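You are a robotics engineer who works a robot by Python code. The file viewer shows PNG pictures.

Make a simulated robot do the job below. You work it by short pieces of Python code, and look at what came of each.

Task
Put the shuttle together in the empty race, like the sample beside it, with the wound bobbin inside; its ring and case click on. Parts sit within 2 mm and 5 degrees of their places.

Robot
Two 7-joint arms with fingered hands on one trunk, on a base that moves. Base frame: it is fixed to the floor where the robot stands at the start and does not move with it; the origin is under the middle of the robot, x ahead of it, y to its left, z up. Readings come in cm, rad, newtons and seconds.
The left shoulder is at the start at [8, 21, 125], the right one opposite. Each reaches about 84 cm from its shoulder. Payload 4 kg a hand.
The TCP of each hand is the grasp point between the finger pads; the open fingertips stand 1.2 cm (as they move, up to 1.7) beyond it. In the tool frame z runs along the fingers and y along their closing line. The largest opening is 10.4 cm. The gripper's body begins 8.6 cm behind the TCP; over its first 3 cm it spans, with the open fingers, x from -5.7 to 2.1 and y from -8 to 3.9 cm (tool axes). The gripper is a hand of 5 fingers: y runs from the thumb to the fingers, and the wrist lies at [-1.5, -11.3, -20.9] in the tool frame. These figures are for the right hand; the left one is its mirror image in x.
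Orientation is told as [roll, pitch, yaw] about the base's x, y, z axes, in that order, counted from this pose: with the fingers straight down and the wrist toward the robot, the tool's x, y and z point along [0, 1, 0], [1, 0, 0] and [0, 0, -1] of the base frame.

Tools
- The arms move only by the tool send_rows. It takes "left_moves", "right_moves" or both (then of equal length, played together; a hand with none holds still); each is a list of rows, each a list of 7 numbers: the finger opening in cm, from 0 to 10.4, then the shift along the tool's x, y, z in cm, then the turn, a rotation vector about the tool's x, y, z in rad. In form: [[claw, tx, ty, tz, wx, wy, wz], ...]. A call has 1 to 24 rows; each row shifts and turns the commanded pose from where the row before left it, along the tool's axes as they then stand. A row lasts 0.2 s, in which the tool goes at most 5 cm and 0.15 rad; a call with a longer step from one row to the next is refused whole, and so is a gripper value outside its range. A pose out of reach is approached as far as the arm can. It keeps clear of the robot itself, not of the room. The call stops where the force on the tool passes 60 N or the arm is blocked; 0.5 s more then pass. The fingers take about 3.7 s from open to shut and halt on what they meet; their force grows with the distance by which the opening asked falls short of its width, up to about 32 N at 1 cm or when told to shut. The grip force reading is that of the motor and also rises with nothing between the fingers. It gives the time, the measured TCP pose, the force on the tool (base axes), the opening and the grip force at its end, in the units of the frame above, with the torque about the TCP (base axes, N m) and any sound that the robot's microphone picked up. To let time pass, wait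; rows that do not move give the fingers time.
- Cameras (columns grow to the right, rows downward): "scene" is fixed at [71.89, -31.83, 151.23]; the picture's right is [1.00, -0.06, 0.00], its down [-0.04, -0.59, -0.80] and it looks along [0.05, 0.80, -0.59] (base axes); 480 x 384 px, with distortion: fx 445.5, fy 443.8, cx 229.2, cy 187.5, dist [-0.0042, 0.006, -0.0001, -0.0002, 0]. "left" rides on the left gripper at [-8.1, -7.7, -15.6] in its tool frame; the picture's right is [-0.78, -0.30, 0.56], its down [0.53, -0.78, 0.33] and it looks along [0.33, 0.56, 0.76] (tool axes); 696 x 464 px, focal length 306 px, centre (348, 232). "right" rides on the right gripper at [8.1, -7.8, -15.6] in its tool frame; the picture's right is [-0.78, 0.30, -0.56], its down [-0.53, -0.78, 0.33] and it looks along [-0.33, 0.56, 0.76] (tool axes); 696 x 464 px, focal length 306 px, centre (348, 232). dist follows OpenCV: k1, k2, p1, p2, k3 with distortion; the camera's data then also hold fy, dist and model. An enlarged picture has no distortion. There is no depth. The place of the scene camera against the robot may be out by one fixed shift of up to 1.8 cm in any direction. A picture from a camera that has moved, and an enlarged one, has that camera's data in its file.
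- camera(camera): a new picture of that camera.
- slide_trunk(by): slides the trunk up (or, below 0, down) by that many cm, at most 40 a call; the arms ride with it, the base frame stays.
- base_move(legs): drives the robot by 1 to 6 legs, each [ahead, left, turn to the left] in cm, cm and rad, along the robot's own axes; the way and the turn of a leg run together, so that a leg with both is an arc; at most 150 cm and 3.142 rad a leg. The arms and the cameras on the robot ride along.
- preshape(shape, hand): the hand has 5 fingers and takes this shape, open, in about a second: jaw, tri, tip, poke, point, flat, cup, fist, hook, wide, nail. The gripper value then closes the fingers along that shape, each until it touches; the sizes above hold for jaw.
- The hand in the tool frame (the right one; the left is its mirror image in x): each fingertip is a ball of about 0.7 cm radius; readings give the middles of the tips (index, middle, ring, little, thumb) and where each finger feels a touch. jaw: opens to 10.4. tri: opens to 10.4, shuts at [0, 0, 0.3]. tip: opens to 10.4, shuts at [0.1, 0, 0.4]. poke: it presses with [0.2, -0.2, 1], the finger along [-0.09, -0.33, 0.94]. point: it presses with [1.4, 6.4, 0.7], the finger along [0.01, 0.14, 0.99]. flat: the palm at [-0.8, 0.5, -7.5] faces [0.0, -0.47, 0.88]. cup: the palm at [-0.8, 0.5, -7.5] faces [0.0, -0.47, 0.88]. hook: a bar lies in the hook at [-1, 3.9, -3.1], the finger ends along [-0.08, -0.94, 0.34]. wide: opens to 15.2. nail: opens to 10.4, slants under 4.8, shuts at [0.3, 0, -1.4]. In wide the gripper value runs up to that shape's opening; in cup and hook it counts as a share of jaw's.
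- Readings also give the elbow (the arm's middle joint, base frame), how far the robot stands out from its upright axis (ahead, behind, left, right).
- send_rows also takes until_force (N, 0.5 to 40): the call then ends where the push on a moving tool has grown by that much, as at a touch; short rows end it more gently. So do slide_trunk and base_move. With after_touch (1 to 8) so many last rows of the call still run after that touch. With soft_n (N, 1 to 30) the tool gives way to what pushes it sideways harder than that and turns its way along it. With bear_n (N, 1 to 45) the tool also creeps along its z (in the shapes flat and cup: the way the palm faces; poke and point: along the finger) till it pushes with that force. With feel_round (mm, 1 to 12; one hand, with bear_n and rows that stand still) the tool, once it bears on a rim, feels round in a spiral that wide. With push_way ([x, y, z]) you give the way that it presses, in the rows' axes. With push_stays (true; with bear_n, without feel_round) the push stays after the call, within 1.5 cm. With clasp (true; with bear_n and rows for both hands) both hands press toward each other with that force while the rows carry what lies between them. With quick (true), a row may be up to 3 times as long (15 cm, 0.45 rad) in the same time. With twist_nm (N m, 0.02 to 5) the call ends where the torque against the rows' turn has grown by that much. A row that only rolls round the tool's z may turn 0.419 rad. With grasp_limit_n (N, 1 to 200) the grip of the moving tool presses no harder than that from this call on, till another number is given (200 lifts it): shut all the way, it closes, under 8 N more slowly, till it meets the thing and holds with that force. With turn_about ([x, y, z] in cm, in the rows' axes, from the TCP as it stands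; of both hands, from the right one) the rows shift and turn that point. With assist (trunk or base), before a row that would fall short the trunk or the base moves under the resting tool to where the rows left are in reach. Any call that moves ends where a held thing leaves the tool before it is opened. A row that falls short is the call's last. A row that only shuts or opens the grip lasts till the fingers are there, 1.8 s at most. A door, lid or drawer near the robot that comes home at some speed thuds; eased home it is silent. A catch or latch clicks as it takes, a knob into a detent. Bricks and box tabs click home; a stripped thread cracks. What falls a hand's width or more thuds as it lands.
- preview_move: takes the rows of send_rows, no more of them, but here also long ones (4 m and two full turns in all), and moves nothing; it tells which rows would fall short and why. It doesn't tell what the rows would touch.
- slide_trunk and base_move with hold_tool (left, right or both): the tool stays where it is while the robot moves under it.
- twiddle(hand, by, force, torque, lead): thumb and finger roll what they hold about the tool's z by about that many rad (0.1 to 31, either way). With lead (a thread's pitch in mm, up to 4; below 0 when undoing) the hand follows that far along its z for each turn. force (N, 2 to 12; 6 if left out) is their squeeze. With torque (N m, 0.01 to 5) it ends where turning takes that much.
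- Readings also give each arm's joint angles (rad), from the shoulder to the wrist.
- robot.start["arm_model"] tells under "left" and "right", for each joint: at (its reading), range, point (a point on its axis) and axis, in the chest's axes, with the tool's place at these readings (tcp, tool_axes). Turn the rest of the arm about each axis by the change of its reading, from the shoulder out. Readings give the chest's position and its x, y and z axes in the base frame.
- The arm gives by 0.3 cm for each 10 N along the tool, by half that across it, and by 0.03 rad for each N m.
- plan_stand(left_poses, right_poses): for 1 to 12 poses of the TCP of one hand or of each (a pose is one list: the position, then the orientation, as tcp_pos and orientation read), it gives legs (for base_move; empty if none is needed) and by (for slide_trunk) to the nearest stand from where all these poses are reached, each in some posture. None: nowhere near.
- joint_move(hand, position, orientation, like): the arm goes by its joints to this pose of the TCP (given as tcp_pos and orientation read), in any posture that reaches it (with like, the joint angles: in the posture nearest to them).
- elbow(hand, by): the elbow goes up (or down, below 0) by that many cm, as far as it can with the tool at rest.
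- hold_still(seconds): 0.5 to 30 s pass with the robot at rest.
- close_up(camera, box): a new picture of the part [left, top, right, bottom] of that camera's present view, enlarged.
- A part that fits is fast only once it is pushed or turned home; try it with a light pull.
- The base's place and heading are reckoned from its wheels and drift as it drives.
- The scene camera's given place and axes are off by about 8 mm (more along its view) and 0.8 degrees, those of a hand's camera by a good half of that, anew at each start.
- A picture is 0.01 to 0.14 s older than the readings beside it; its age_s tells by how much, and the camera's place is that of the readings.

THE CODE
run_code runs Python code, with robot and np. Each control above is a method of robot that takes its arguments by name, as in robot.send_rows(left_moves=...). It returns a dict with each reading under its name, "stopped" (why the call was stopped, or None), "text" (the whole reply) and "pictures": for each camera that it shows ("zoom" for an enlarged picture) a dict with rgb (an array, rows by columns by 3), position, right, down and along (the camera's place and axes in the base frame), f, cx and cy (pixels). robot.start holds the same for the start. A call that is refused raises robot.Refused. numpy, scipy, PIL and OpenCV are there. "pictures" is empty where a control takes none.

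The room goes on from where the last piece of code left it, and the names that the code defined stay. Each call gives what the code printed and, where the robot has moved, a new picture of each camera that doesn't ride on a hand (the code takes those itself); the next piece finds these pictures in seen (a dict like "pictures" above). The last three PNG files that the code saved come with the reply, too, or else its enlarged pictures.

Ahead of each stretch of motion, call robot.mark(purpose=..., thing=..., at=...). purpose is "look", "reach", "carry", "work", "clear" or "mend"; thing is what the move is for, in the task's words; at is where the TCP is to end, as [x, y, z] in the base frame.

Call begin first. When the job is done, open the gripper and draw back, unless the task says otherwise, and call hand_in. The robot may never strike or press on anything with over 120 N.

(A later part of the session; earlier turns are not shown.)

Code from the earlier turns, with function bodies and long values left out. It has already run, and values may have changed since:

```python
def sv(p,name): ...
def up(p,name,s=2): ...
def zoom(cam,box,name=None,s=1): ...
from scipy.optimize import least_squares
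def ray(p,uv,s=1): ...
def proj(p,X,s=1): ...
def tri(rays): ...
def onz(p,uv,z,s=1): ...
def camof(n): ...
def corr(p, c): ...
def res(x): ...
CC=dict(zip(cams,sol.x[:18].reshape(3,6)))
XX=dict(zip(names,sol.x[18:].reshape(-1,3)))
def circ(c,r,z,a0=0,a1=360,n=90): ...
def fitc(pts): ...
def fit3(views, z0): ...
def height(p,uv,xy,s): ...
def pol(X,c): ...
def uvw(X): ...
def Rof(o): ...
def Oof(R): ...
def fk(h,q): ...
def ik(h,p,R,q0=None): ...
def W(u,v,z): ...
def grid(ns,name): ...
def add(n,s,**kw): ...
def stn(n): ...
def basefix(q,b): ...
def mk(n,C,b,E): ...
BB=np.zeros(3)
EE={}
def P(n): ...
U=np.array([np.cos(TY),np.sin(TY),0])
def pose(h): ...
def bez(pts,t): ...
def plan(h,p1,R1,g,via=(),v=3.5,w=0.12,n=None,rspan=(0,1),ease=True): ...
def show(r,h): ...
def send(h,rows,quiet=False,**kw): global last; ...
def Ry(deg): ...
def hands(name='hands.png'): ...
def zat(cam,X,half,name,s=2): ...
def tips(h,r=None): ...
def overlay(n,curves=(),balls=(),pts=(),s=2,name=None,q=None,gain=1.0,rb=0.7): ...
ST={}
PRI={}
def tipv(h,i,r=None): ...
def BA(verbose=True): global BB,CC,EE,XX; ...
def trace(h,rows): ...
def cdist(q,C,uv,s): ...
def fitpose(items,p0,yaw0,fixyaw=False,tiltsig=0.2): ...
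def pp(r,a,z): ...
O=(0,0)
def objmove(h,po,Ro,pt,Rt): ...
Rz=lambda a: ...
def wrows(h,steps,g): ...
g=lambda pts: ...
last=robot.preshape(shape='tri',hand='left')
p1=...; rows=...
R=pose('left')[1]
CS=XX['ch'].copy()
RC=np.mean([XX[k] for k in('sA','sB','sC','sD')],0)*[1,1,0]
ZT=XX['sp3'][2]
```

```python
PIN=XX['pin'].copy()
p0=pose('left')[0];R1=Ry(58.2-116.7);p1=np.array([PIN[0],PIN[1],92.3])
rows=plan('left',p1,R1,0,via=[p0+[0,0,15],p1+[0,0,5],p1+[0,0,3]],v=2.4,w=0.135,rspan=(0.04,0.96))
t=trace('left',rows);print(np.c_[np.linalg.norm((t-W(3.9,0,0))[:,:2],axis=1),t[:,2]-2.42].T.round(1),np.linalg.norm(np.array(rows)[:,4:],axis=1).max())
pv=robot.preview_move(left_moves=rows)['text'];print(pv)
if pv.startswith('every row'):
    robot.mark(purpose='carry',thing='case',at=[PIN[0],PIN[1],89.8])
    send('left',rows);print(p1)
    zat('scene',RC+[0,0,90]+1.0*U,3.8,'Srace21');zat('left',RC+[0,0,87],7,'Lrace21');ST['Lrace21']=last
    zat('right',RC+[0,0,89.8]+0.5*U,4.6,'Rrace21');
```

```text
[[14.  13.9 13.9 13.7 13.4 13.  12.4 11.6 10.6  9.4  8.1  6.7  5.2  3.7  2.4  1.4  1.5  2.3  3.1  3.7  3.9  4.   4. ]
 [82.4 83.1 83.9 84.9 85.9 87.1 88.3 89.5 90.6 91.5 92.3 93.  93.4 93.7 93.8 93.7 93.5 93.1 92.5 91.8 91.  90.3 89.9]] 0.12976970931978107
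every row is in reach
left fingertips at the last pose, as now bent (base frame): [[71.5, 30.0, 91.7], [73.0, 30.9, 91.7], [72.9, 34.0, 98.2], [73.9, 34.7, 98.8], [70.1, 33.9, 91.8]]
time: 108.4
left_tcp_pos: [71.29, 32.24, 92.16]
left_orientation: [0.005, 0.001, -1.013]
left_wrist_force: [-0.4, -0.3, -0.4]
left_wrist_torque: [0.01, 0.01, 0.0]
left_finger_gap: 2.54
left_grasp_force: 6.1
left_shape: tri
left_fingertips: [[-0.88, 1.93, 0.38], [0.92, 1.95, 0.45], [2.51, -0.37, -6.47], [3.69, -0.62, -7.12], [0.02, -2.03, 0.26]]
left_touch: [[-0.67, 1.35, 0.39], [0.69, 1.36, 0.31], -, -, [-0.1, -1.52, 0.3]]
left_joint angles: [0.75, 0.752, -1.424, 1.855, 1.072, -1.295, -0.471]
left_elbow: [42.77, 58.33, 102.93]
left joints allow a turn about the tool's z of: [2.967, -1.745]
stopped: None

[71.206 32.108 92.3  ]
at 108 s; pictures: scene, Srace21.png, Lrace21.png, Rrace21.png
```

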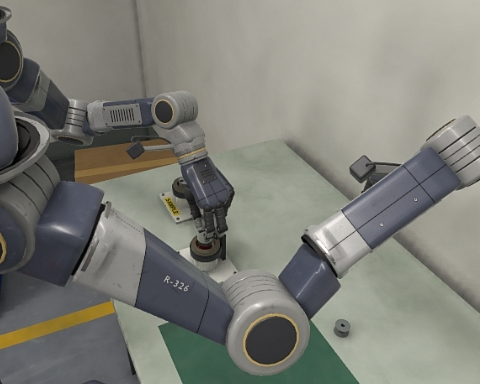

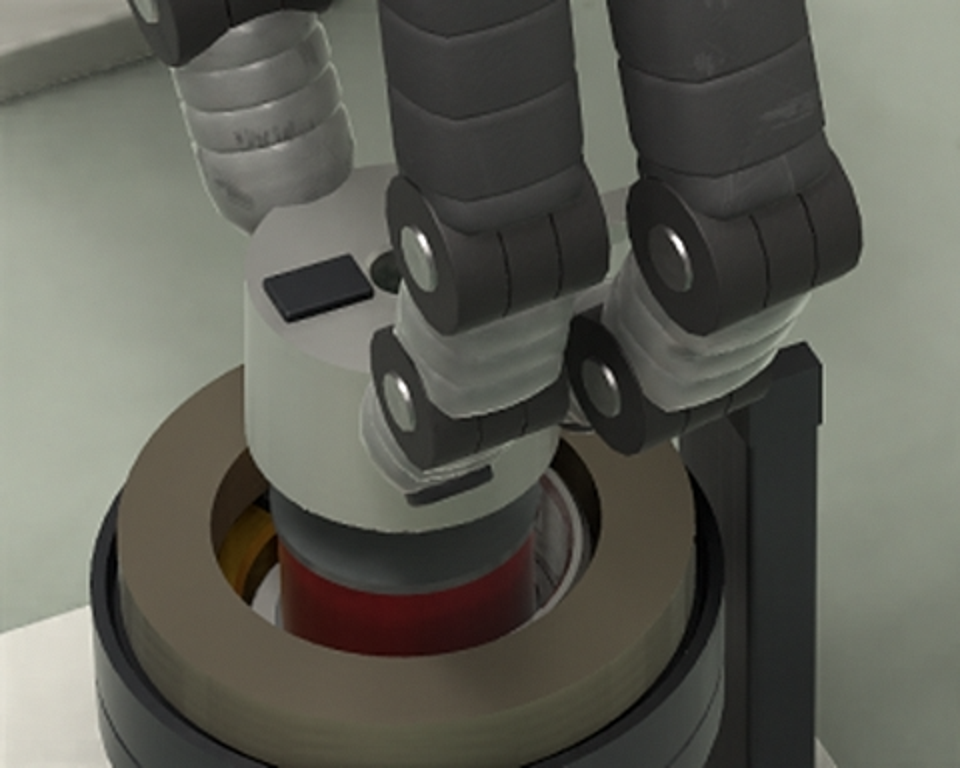

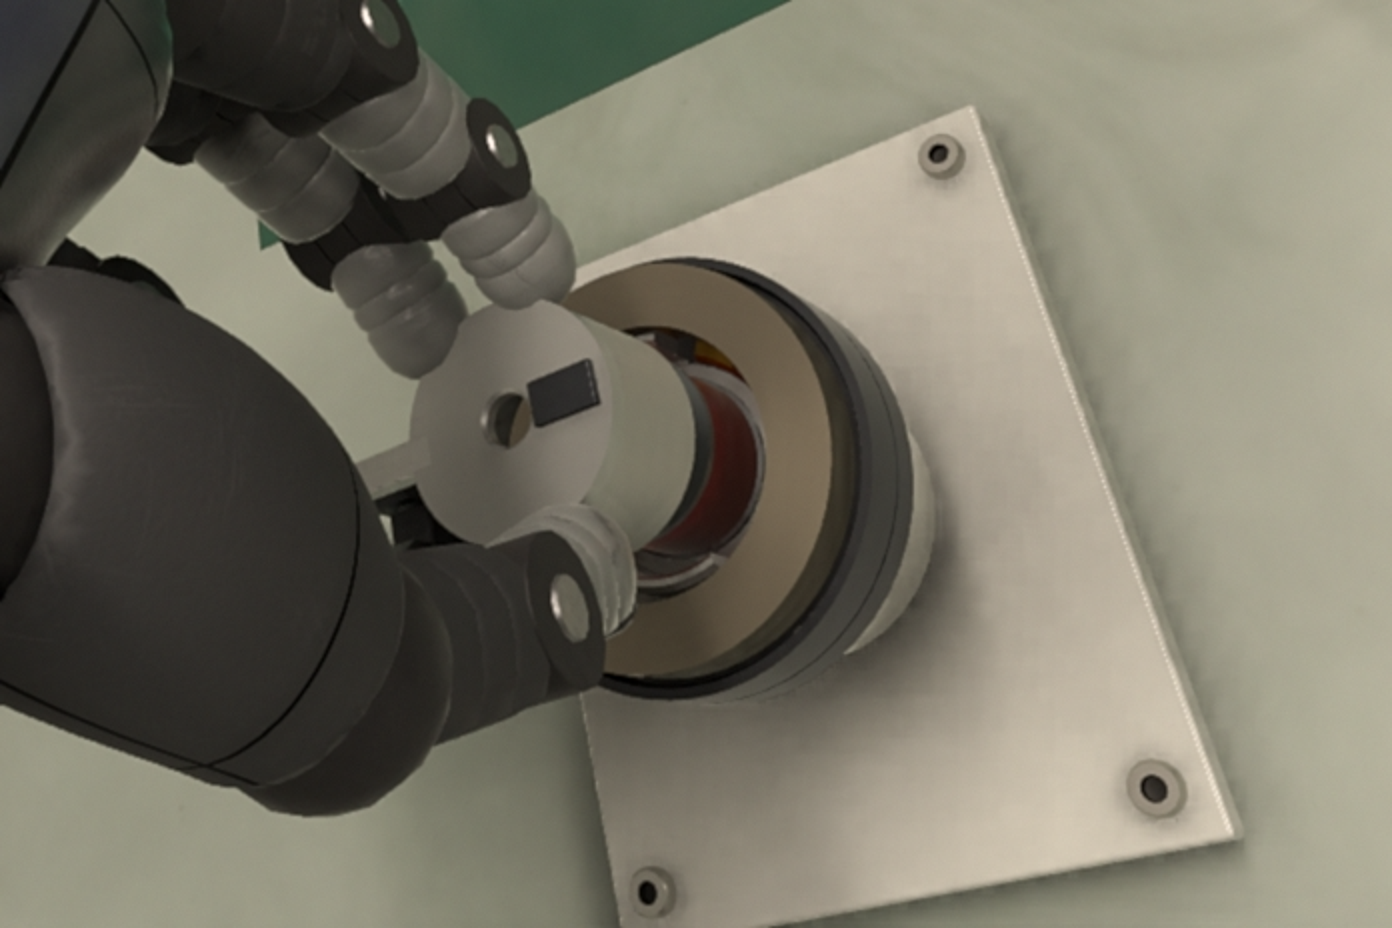

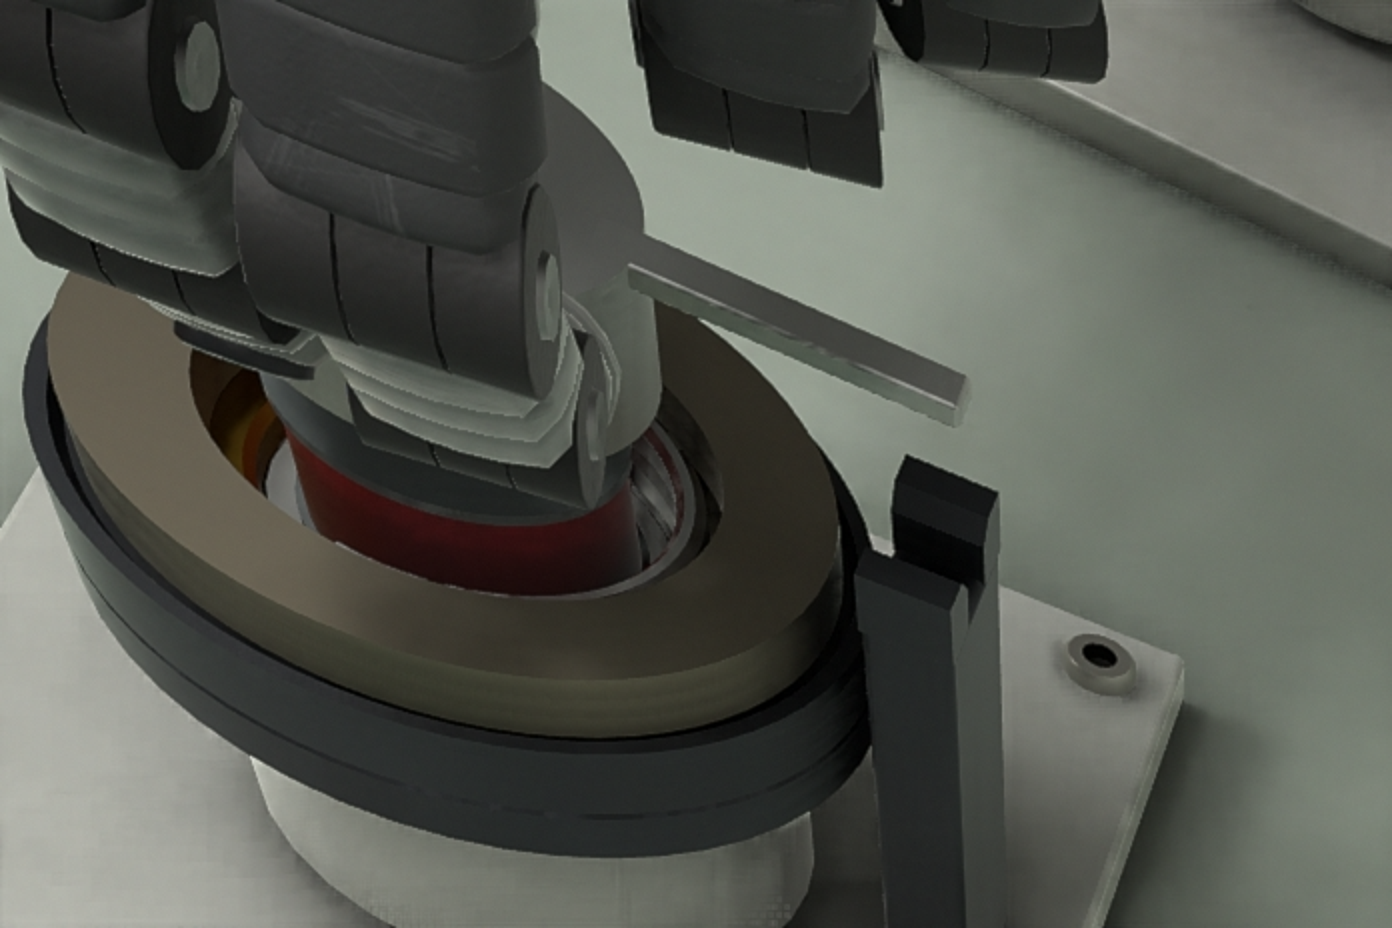

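```python
add('Lrace21',2,sB=(938,153),sA=(1154,789),sD=(647,892))
BA(False);print(EE[stn('Lrace21')])
RC=np.mean([XX[k] for k in('sA','sB','sC','sD')],0)*[1,1,0];ZT=XX['sp3'][2];PIN=XX['pin'].copy();CH=XX['ch'][2]-ZT
print('ring seen from left',fitc([onz(P('Lrace21'),uv,88.61,2) for uv in [(831,450),(675,264),(650,678),(790,585),(780,320)]]),RC)
bobtop=fit3([(P('Rrace19'),2,[(288,385),(415,304),(706,485),(580,565),(600,355),(400,519)]),(P('Srace12'),2,[(321,345),(485,233),(644,345),(485,457)]),(P('Lrace15'),2,[(547,440),(635,339),(620,535)])],89)[0];print('bobbin',bobtop,'pin',PIN)
M_ct=circ(O,1.578,CH);M_cb=circ(O,1.578,0.04)
M_f1=np.linspace([1.5,-0.215,CH],[4.1,-0.215,CH],10);M_f2=M_f1*[1,-1,1]
items=[('Lrace21',[0,0,CH],(504,420)),('Lrace21',M_ct,[(411,425),(610,415),(590,487),(580,323),(440,520)]),('Lrace21',M_cb,[(695,435),(670,515),(675,372)]),
('Srace21',M_ct,[(244,265),(370,166),(330,362),(270,322)]),('Srace21',M_cb,[(245,425),(280,490),(400,533),(500,511),(550,460)]),
('Rrace21',[4.09,-0.215,CH],(955,401)),('Rrace21',[4.09,0.215,CH],(969,375)),('Rrace21',[1.563,-0.215,CH],(628,264)),('Rrace21',[1.563,0.215,CH],(643,233)),('Rrace21',M_ct,[(600,131),(640,200)]),('Rrace21',M_cb,[(662,395),(640,436),(310,400),(345,420)])]
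c_p,c_R=fitpose(items,RC+[0,0,89.8],22);print(c_p-PIN,c_R[:,2])
FK=np.mean([XX[k] for k in('f1','f2','f3','f4')],0);print(FK,pol(FK,PIN),pol(FK,bobtop))
```

```text
cost 62.89870687168424 {'left': array([-0.044, -0.233, -0.511, -0.006,  0.001, -0.003]), 'right': array([ 0.324, -0.157, -0.2  , -0.001,  0.004, -0.003]), 'scene': array([-0.997,  1.528, -1.124,  0.002,  0.015, -0.001])} [-0.097 -0.187 -0.013]
[ 0.061 -0.081 -0.018  0.001  0.001  0.   ]
ring seen from left (array([71.336, 32.2  ]), np.float64(2.922), np.float64(0.019)) [71.296 32.175  0.   ]
bobbin [71.274 32.1   89.086  1.355] pin [71.235 32.114 89.551]
pos [71.3   32.207 89.869] +- [0.012 0.02  0.01 ] tilt/yaw deg [-0.201  1.614 22.71 ] +- [0.572 0.325 0.388]
[[0.01, -0.01], [0.05, 0.02, -0.01, 0.01, 0.04], [-0.01, 0.02, -0.0], [0.0, 0.02, 0.01, 0.03], [0.0, 0.02, -0.01, -0.02, 0.02], [0.05, 0.06], [0.01, 0.0], [-0.01, -0.03], [-0.02, -0.02], [0.02, 0.01], [-0.02, 0.01, 0.03, 0.03]]
[0.065 0.093 0.319] [0.028 0.004 1.   ]
[74.829 33.612 89.784] (np.float64(3.893), np.float64(22.6)) (np.float64(3.862), np.float64(23.0))
at 108 s; pictures: none, as the robot has not moved
```

```python
tgt=np.array([71.255,32.107,89.3])
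p,R=objmove('left',c_p,c_R,tgt,Rz(22.7))
rows=plan('left',p,R,0,n=3)+[[0.,*map(float,R.T@np.array([0,0,-dz])),0,0,0] for dz in(0.15,0.15,0.2,0.2,0.2,0.2,0.2,0.15,0.15,0.12,0.12,0.12,0.1)]
z0=pose('left')[0][2]
send('left',rows,until_force=4);print(p,z0-pose('left')[0][2])
def look(i):
    zat('scene',RC+[0,0,88.6]+0.6*U,3.4,f'Srace{i}');zat('left',RC+[0,0,88.6],4.0,f'Lrace{i}');zat('right',RC+[0,0,88.6],4.4,f'Rrace{i}')
    for n in(f'Srace{i}',f'Rrace{i}'): overlay(n,curves=[M@Rz(22.6).T+[PIN[0],PIN[1],89.467-CH] for M in(M_ct[::3],M_f1,M_f2)],gain=1.3,name=n+'.png')
look(22)
```

```text
time: 112.0
left_tcp_pos: [71.1, 32.07, 89.89]
left_orientation: [0.031, -0.007, -1.012]
left_wrist_force: [-0.1, 0.1, -0.8]
left_wrist_torque: [0.0, 0.01, 0.03]
left_finger_gap: 2.36
left_grasp_force: 7.8
left_shape: tri
left_fingertips: [[-0.81, 1.94, 0.42], [0.88, 1.91, 0.3], [2.51, -0.37, -6.47], [3.69, -0.62, -7.12], [0.02, -2.03, 0.26]]
left_touch: [[-0.61, 1.4, 0.45], [0.69, 1.3, 0.35], -, -, [0.05, -1.58, 0.32]]
left_joint angles: [0.806, 0.689, -1.492, 1.841, 1.009, -1.239, -0.531]
left_elbow: [41.36, 57.36, 101.96]
left joints allow a turn about the tool's z of: [2.967, -1.92]
stopped in row 16 (left hand): the force on the tool changed by as much as was asked; the commanded pose now lies on the row's line, as far along as the tool got
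stopped: stopped in row 16 (left hand): the force on the tool changed by as much as was asked; the commanded pose now lies on the row's line, as far along as the tool got

[71.18  32.132 91.589] 2.269999999999996
at 112 s; pictures: scene, Lrace22.png, Srace22.png, Rrace22.png
```

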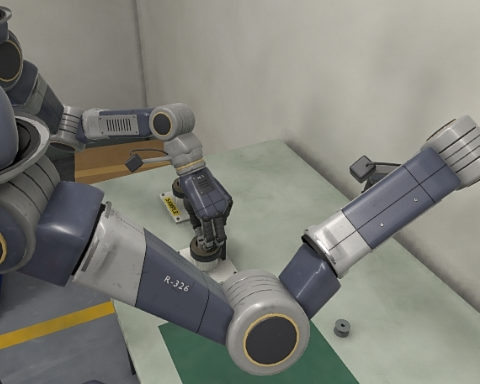

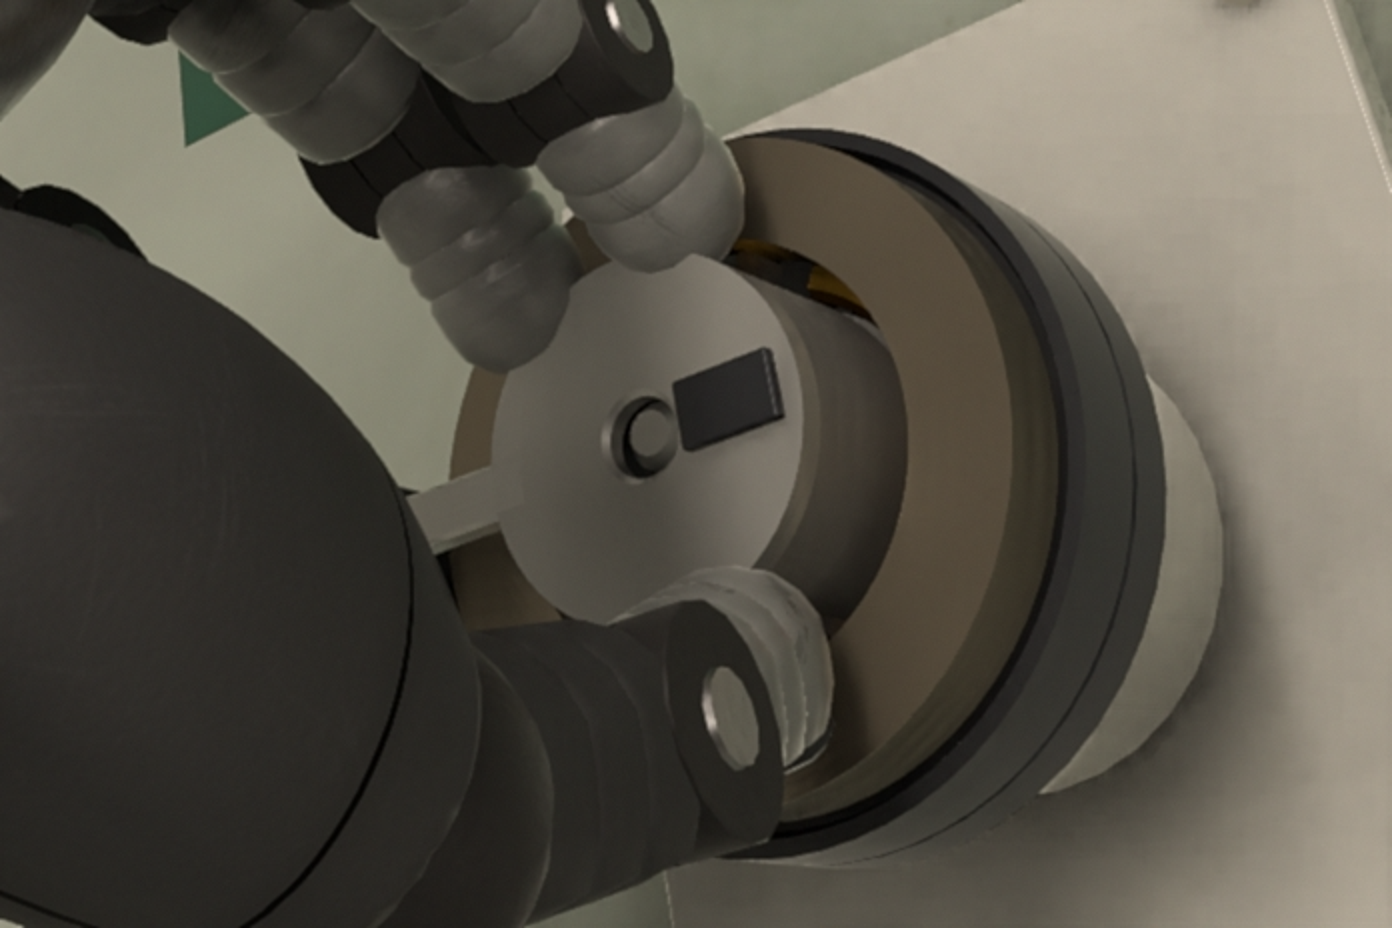

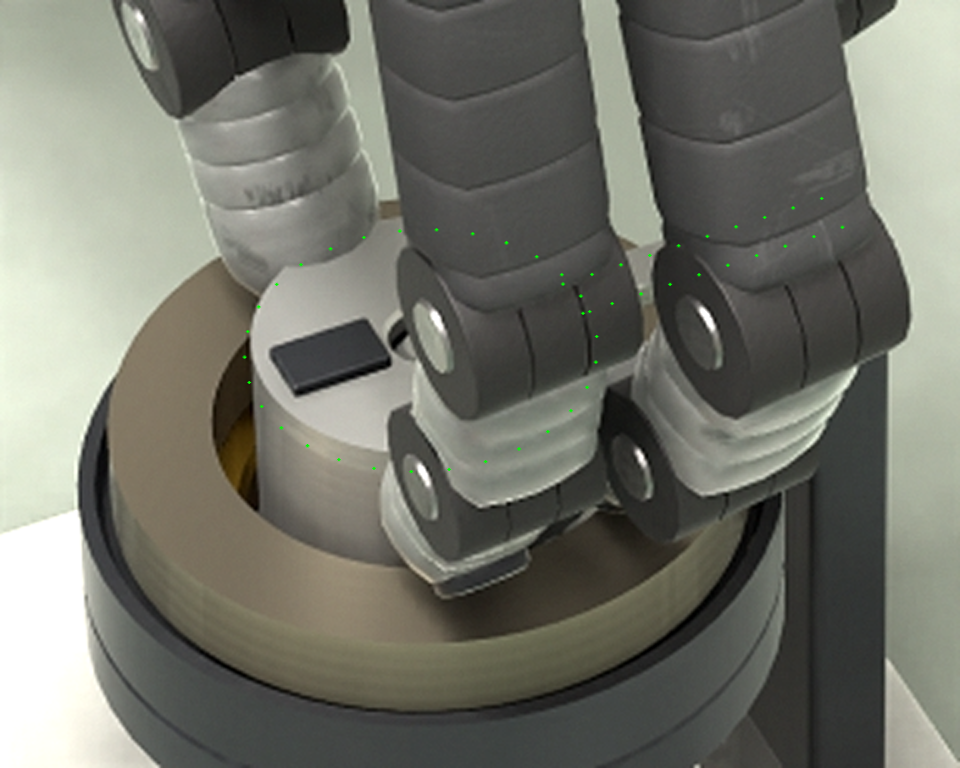

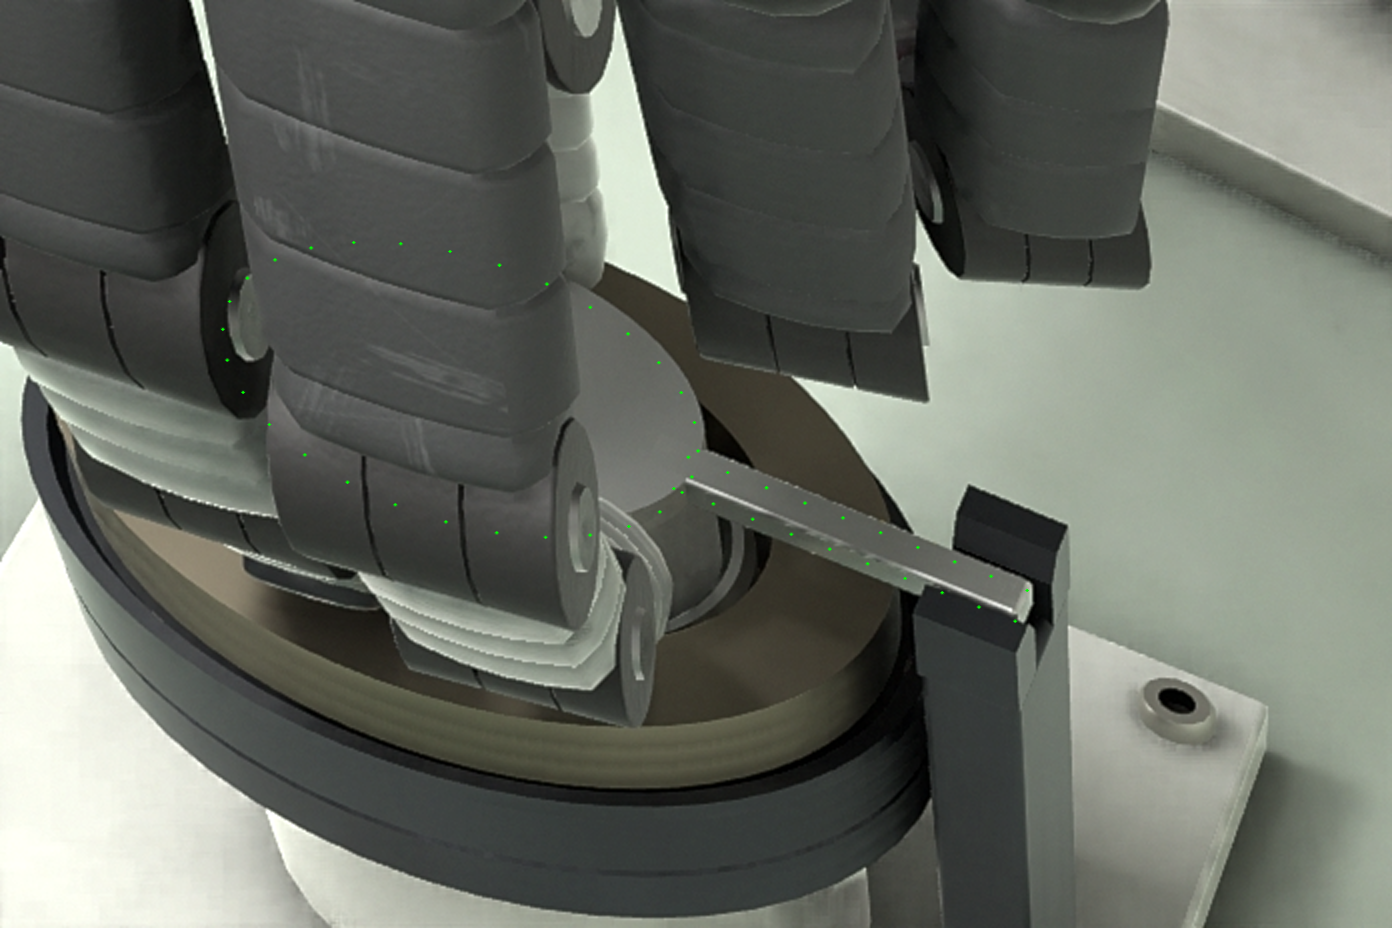

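```python
robot.mark(purpose='work',thing='case',at=(pose('left')[0]-[0,0,0.3]).tolist())
z0=pose('left')[0][2]
send('left',wrows('left',[[0,0,-0.1]]*9,0),until_force=20,grasp_limit_n=15);print(z0-pose('left')[0][2])
look(23)
```

```text
time: 114.5
left_tcp_pos: [71.24, 32.14, 89.87]
left_orientation: [0.031, -0.006, -1.012]
left_wrist_force: [0.2, 0.6, 1.7]
left_wrist_torque: [0.03, 0.03, 0.01]
left_finger_gap: 2.36
left_grasp_force: 15.2
left_shape: tri
left_fingertips: [[-0.91, 1.8, 0.36], [0.92, 1.85, 0.32], [2.51, -0.37, -6.47], [3.69, -0.62, -7.12], [-0.03, -1.98, 0.17]]
left_touch: [[-0.7, 1.43, 0.33], [0.7, 1.41, 0.5], -, -, [0.02, -1.62, 0.42]]
left_joint angles: [0.806, 0.688, -1.492, 1.841, 1.005, -1.241, -0.531]
left_elbow: [41.03, 57.16, 101.97]
left joints allow a turn about the tool's z of: [2.967, -1.92]
stopped in row 9 (left hand): the force on the tool changed by as much as was asked; the commanded pose now lies on the row's line, as far along as the tool got
stopped: stopped in row 9 (left hand): the force on the tool changed by as much as was asked; the commanded pose now lies on the row's line, as far along as the tool got

0.01999999999999602
at 115 s; pictures: scene, Lrace23.png, Srace23.png, Rrace23.png
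```

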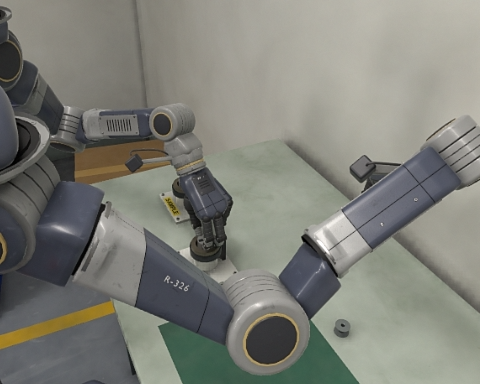

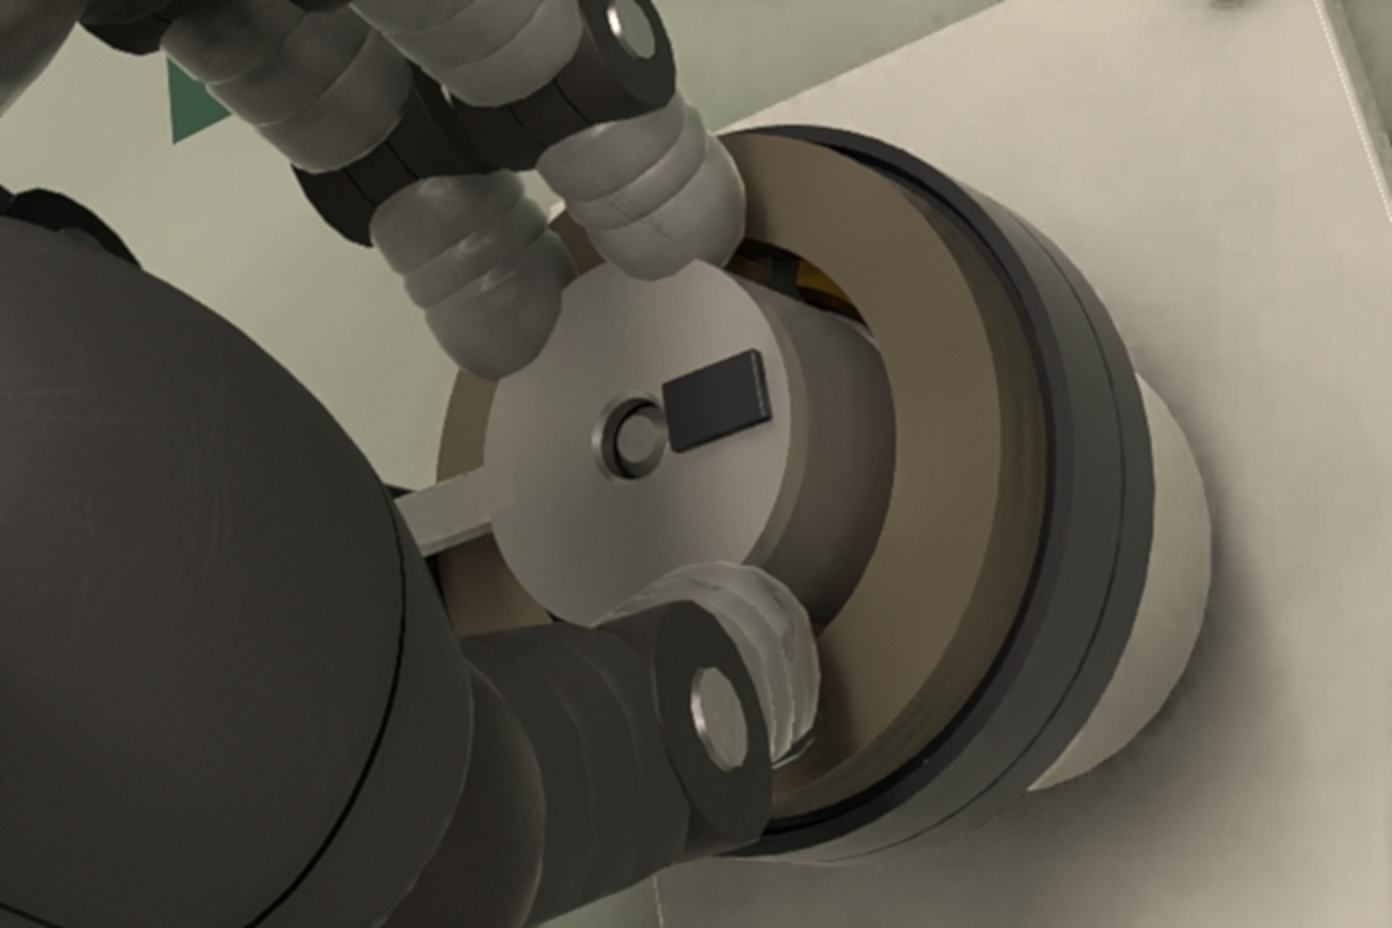

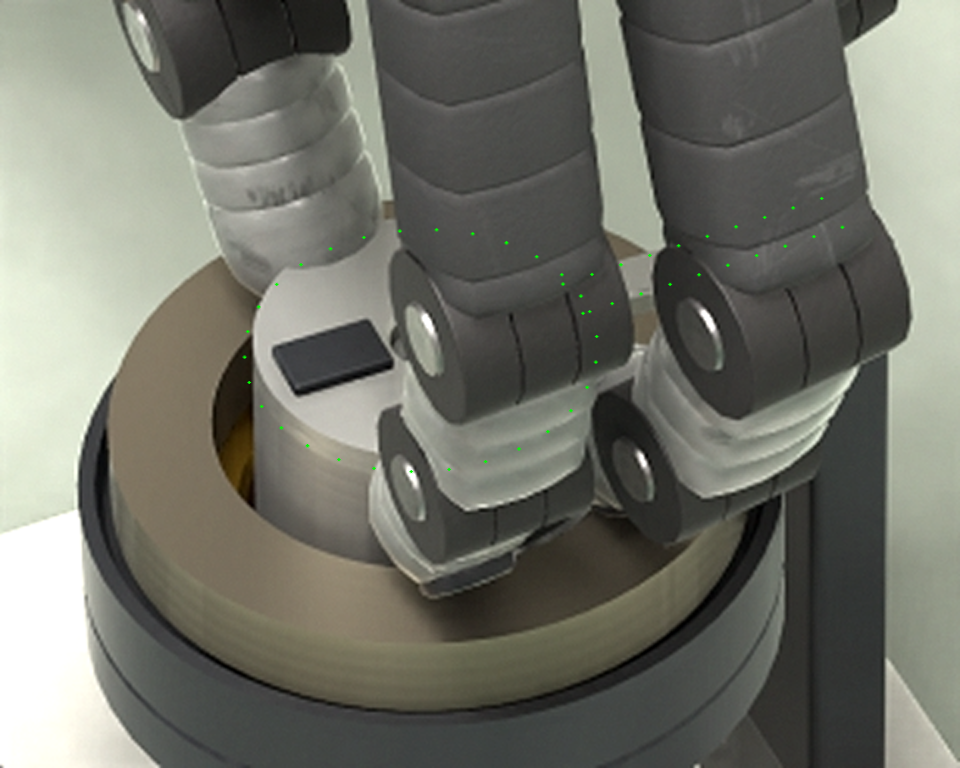

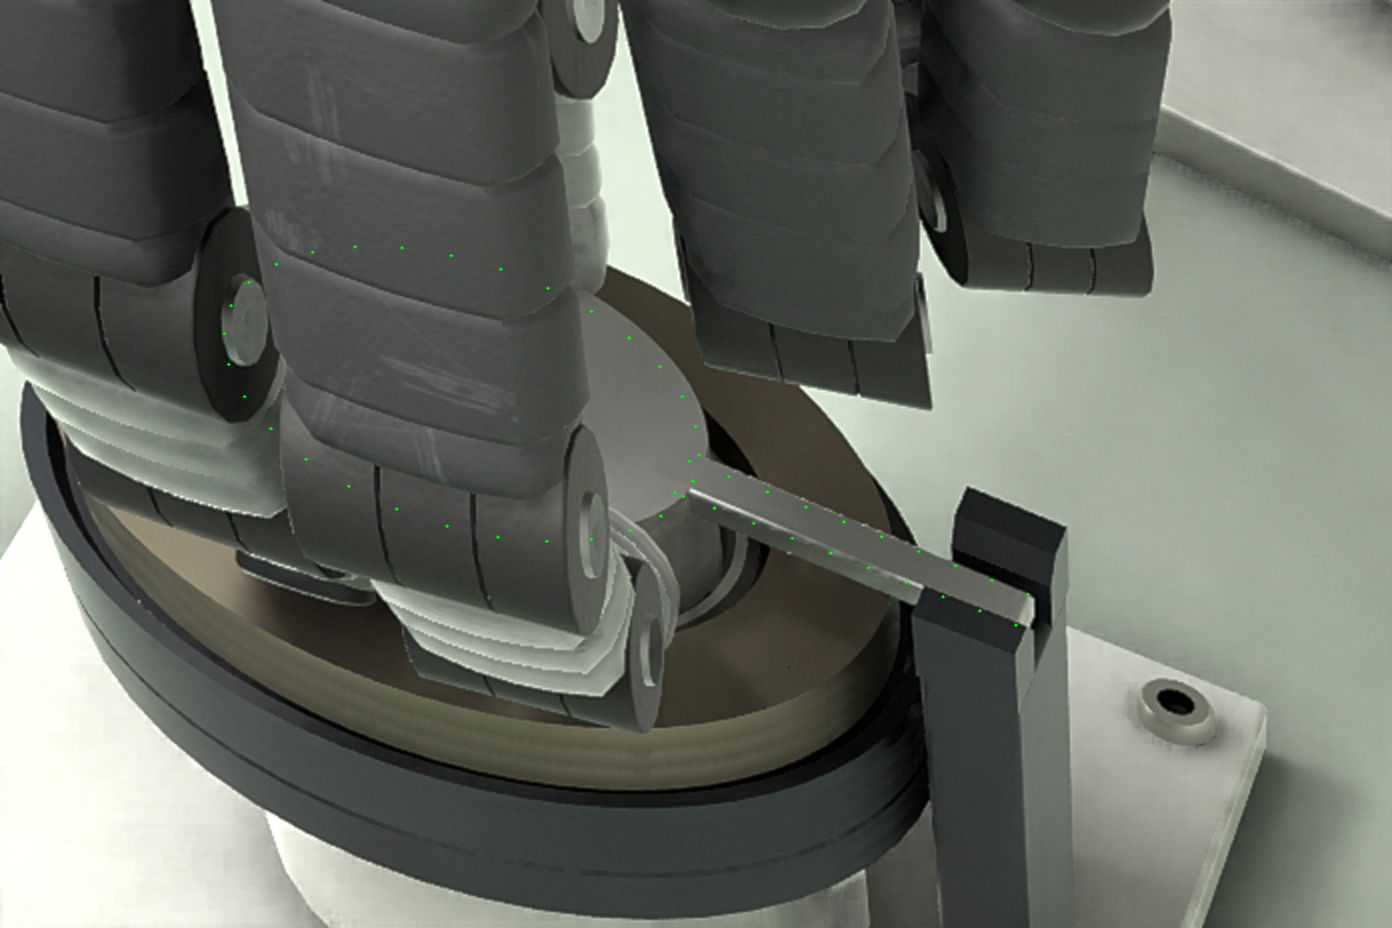

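```python
import copy
def localize(n,items):
    # refine one hand-camera station from curves in the map
    key=stn(n)
    def f(e):
        E=dict(EE);E[key]=e;q=mk(n,CC,BB,E)
        r=[(proj(q,M,2)-uv) if np.ndim(M)==1 else cdist(q,M,uv,2) for M,uv in items]
        return np.r_[np.concatenate(r)/2,e[:3]/0.08,e[3:]/0.002]
    s=least_squares(f,np.zeros(6),x_scale=[1,1,1,.02,.02,.02]);EE[key]=s.x;print('station',s.x,s.fun[:-6].round(1))
RT=circ(RC,2.9,88.61)
localize('Lrace23',[(RT,[(1001,440),(770,135),(900,187),(960,615),(880,718),(440,450)]),(circ(RC,1.96,88.61),[(896,430),(860,575),(830,283)])])
items=[('Lrace23',[0,0,CH],(629,438)),('Lrace23',M_ct,[(485,455),(790,425),(760,535),(760,311),(530,581),(570,617)]),
('Srace23',M_ct,[(252,335),(300,418),(360,446),(275,278)]),
('Rrace23',[4.09,-0.215,CH],(1021,623)),('Rrace23',[4.09,0.215,CH],(1033,596)),('Rrace23',[1.563,-0.215,CH],(691,488)),('Rrace23',[1.563,0.215,CH],(709,456)),('Rrace23',M_ct,[(640,326),(690,388),(650,512)])]
c_p,c_R=fitpose(items,RC+[0,0,87.5],22);print('bottom',c_p-RC,'top',c_p+c_R[:,2]*CH-RC,'pin',PIN-RC,'pin now',onz(P('Lrace23'),(636,439),PIN[2],2)-RC,c_R[:,2])
print(tips('left')[:,2])
zat('scene',RC+[0.6,-1.9,88.8],1.4,'Snail',2);zat('left',tips('left')[4]-[0,0,0.7],1.5,'Lnail',1)
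for n,s in(('Snail',2),('Lnail',1)): overlay(n,gain=1.8,name=n+'.png',s=s)
```

```text
station [ 0.012  0.074 -0.082 -0.001  0.    -0.   ] [-1.1  0.8 -1.9 -0.8  2.6  0.2 -0.5 -0.2  2.8]
pos [71.27  32.127 87.513] +- [0.035 0.04  0.011] tilt/yaw deg [-1.382  0.348 21.265] +- [0.959 0.719 0.586]
[[0.01, -0.03], [0.03, 0.01, 0.01, 0.01, 0.06, 0.02], [0.03, -0.0, -0.03, 0.02], [-0.0, 0.01], [0.01, -0.03], [-0.01, -0.01], [-0.04, 0.02], [-0.05, 0.02, 0.03]]
bottom [-0.026 -0.048 87.513] top [-0.013  0.003 89.624] pin [-0.06  -0.061 89.551] pin now [-0.03   0.028 89.551] [0.006 0.024 1.   ]
[89.493 89.59  96.412 97.097 89.687]
at 115 s; pictures: Snail.png, Lnail.png
```

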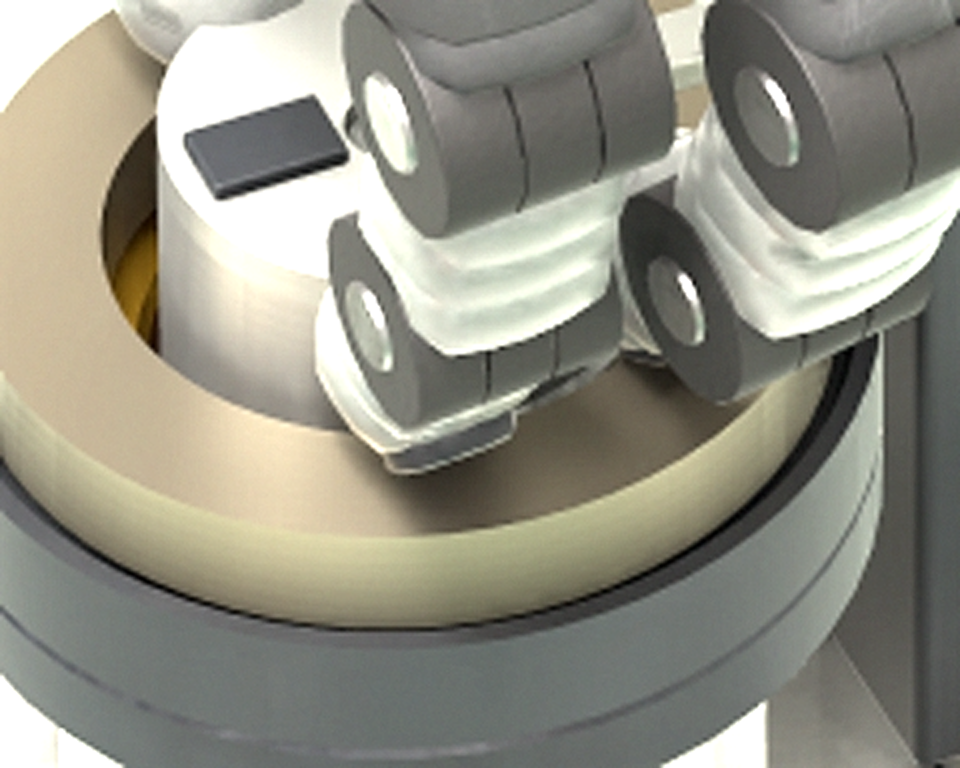

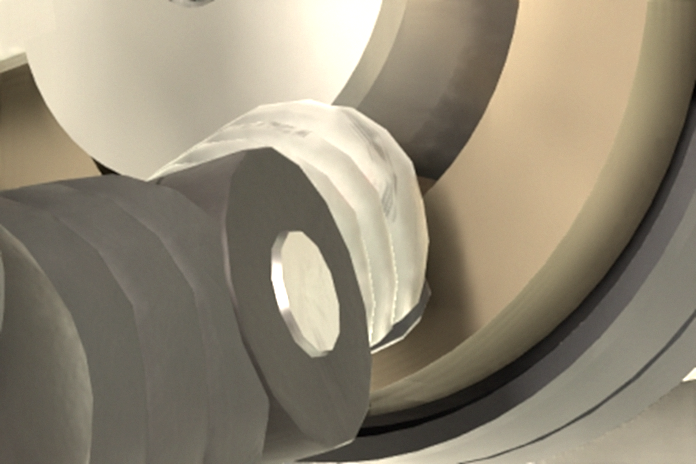

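```python
p0,R0_=pose('left')
robot.mark(purpose='work',thing='case',at=(p0+[0,0,0.8]).tolist())
send('left',wrows('left',[[0,0,0]],3.4),quiet=True)
p1=pose('left')[0]+[0,0,1.45];p1[:2]=p0[:2]+[0.0,-0.02]
rows=plan('left',p1,Ry(-58),3.4,n=4);rows[-1][0]=0.5
send('left',rows+[[0.5,0,0,0,0,0,0]]);print(p1)
look(24)
```

```text
time: 117.2
left_tcp_pos: [71.31, 32.17, 91.19]
left_orientation: [-0.001, -0.008, -1.02]
left_wrist_force: [0.6, -0.9, 0.0]
left_wrist_torque: [0.0, 0.02, -0.01]
left_finger_gap: 0.84
left_grasp_force: 6.2
left_shape: tri
left_fingertips: [[-0.75, 1.02, 0.36], [0.87, 1.02, 0.36], [2.46, -0.7, -5.55], [3.63, -0.91, -6.24], [0.03, -1.16, 0.26]]
left_joint angles: [0.77, 0.721, -1.44, 1.838, 1.065, -1.279, -0.513]
left_elbow: [42.27, 57.5, 102.26]
left joints allow a turn about the tool's z of: [2.967, -1.92]
stopped: None

[71.24 32.12 91.24]
at 117 s; pictures: scene, Lrace24.png, Srace24.png, Rrace24.png
```

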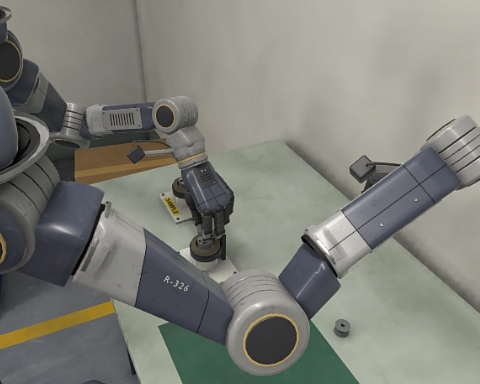

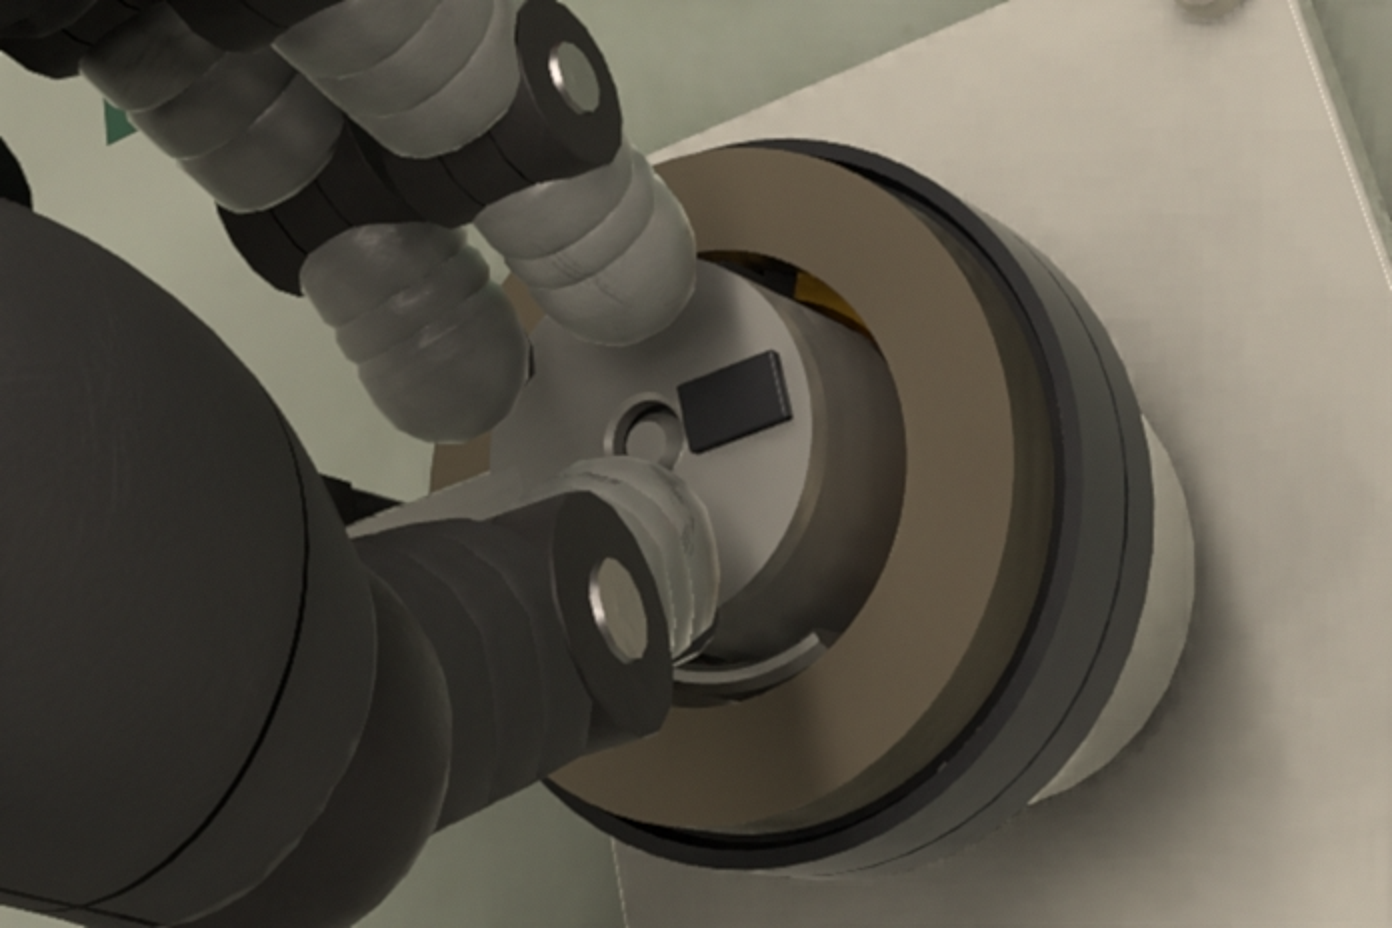

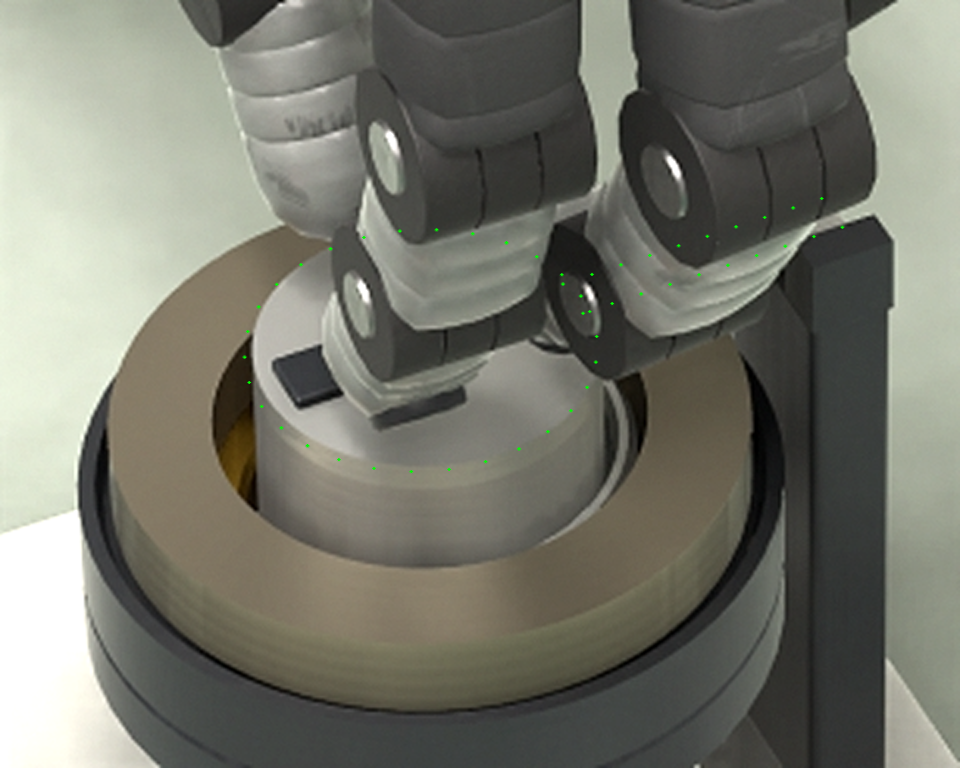

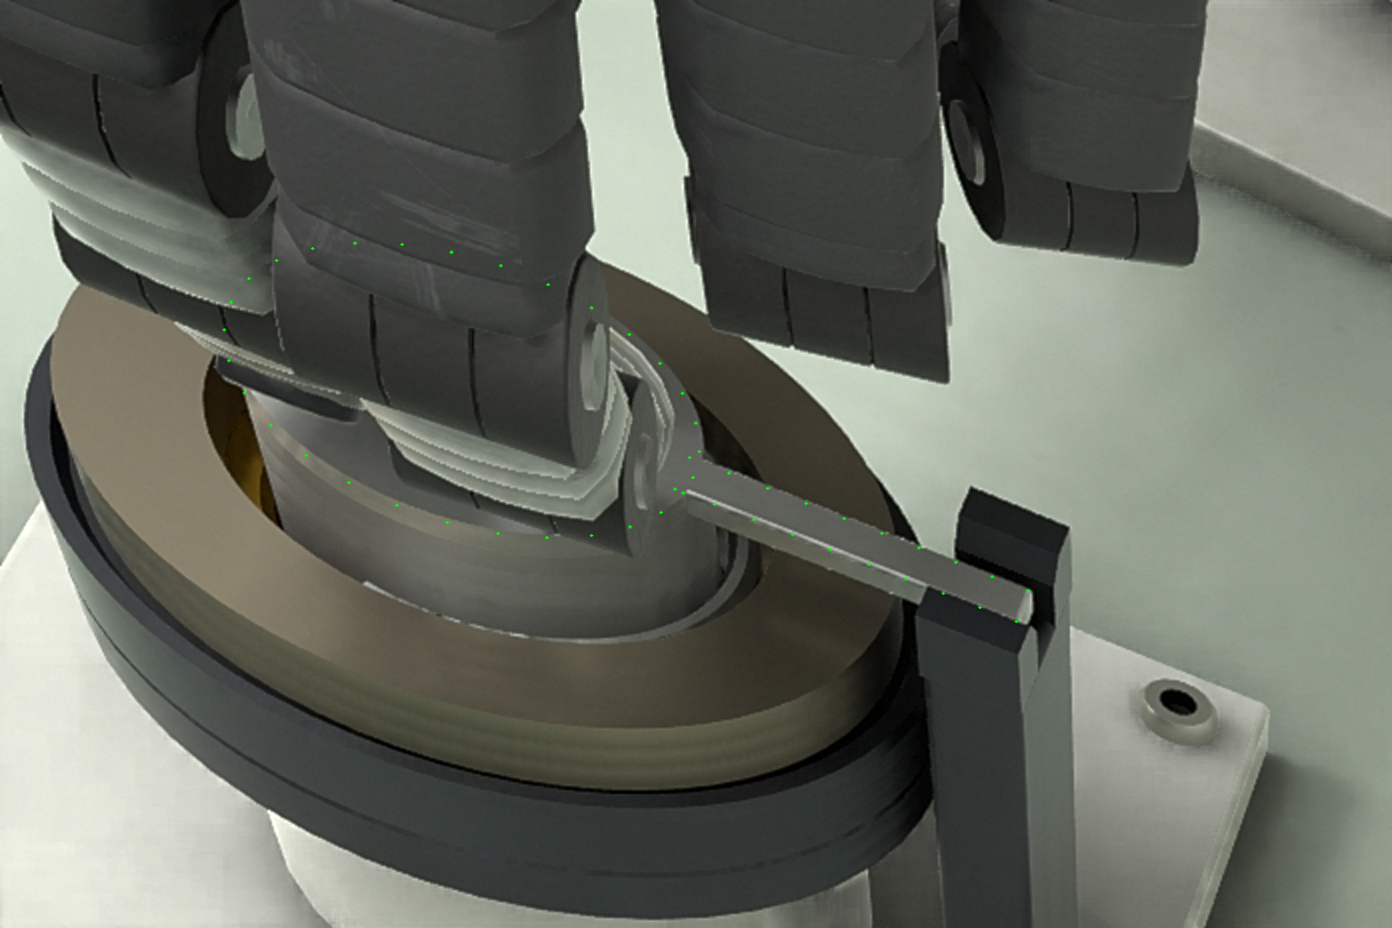

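```python
send('left',wrows('left',[[0,0,-0.2],[0,0,-0.15]]+[[0,0,-0.1]]*9,0.15),until_force=20)
look(25)
```

```text
time: 119.5
left_tcp_pos: [71.42, 32.05, 90.68]
left_orientation: [0.0, -0.015, -1.018]
left_wrist_force: [-0.1, 0.0, 14.2]
left_wrist_torque: [-0.05, 0.01, 0.01]
left_finger_gap: 0.0
left_grasp_force: 14.9
left_shape: tri
left_fingertips: [[-0.87, 0.07, 0.4], [0.96, 0.1, 0.22], [2.46, -0.52, -6.5], [3.73, -0.58, -6.98], [0.0, -0.3, 0.19]]
left_touch: [[-0.5, 0.27, 0.76], -, -, -, -]
left_joint angles: [0.778, 0.703, -1.452, 1.824, 1.058, -1.262, -0.532]
left_elbow: [41.51, 57.24, 101.91]
left joints allow a turn about the tool's z of: [2.967, -1.92]
heard: snap
stopped: None
at 120 s; pictures: scene, Lrace25.png, Srace25.png, Rrace25.png
```

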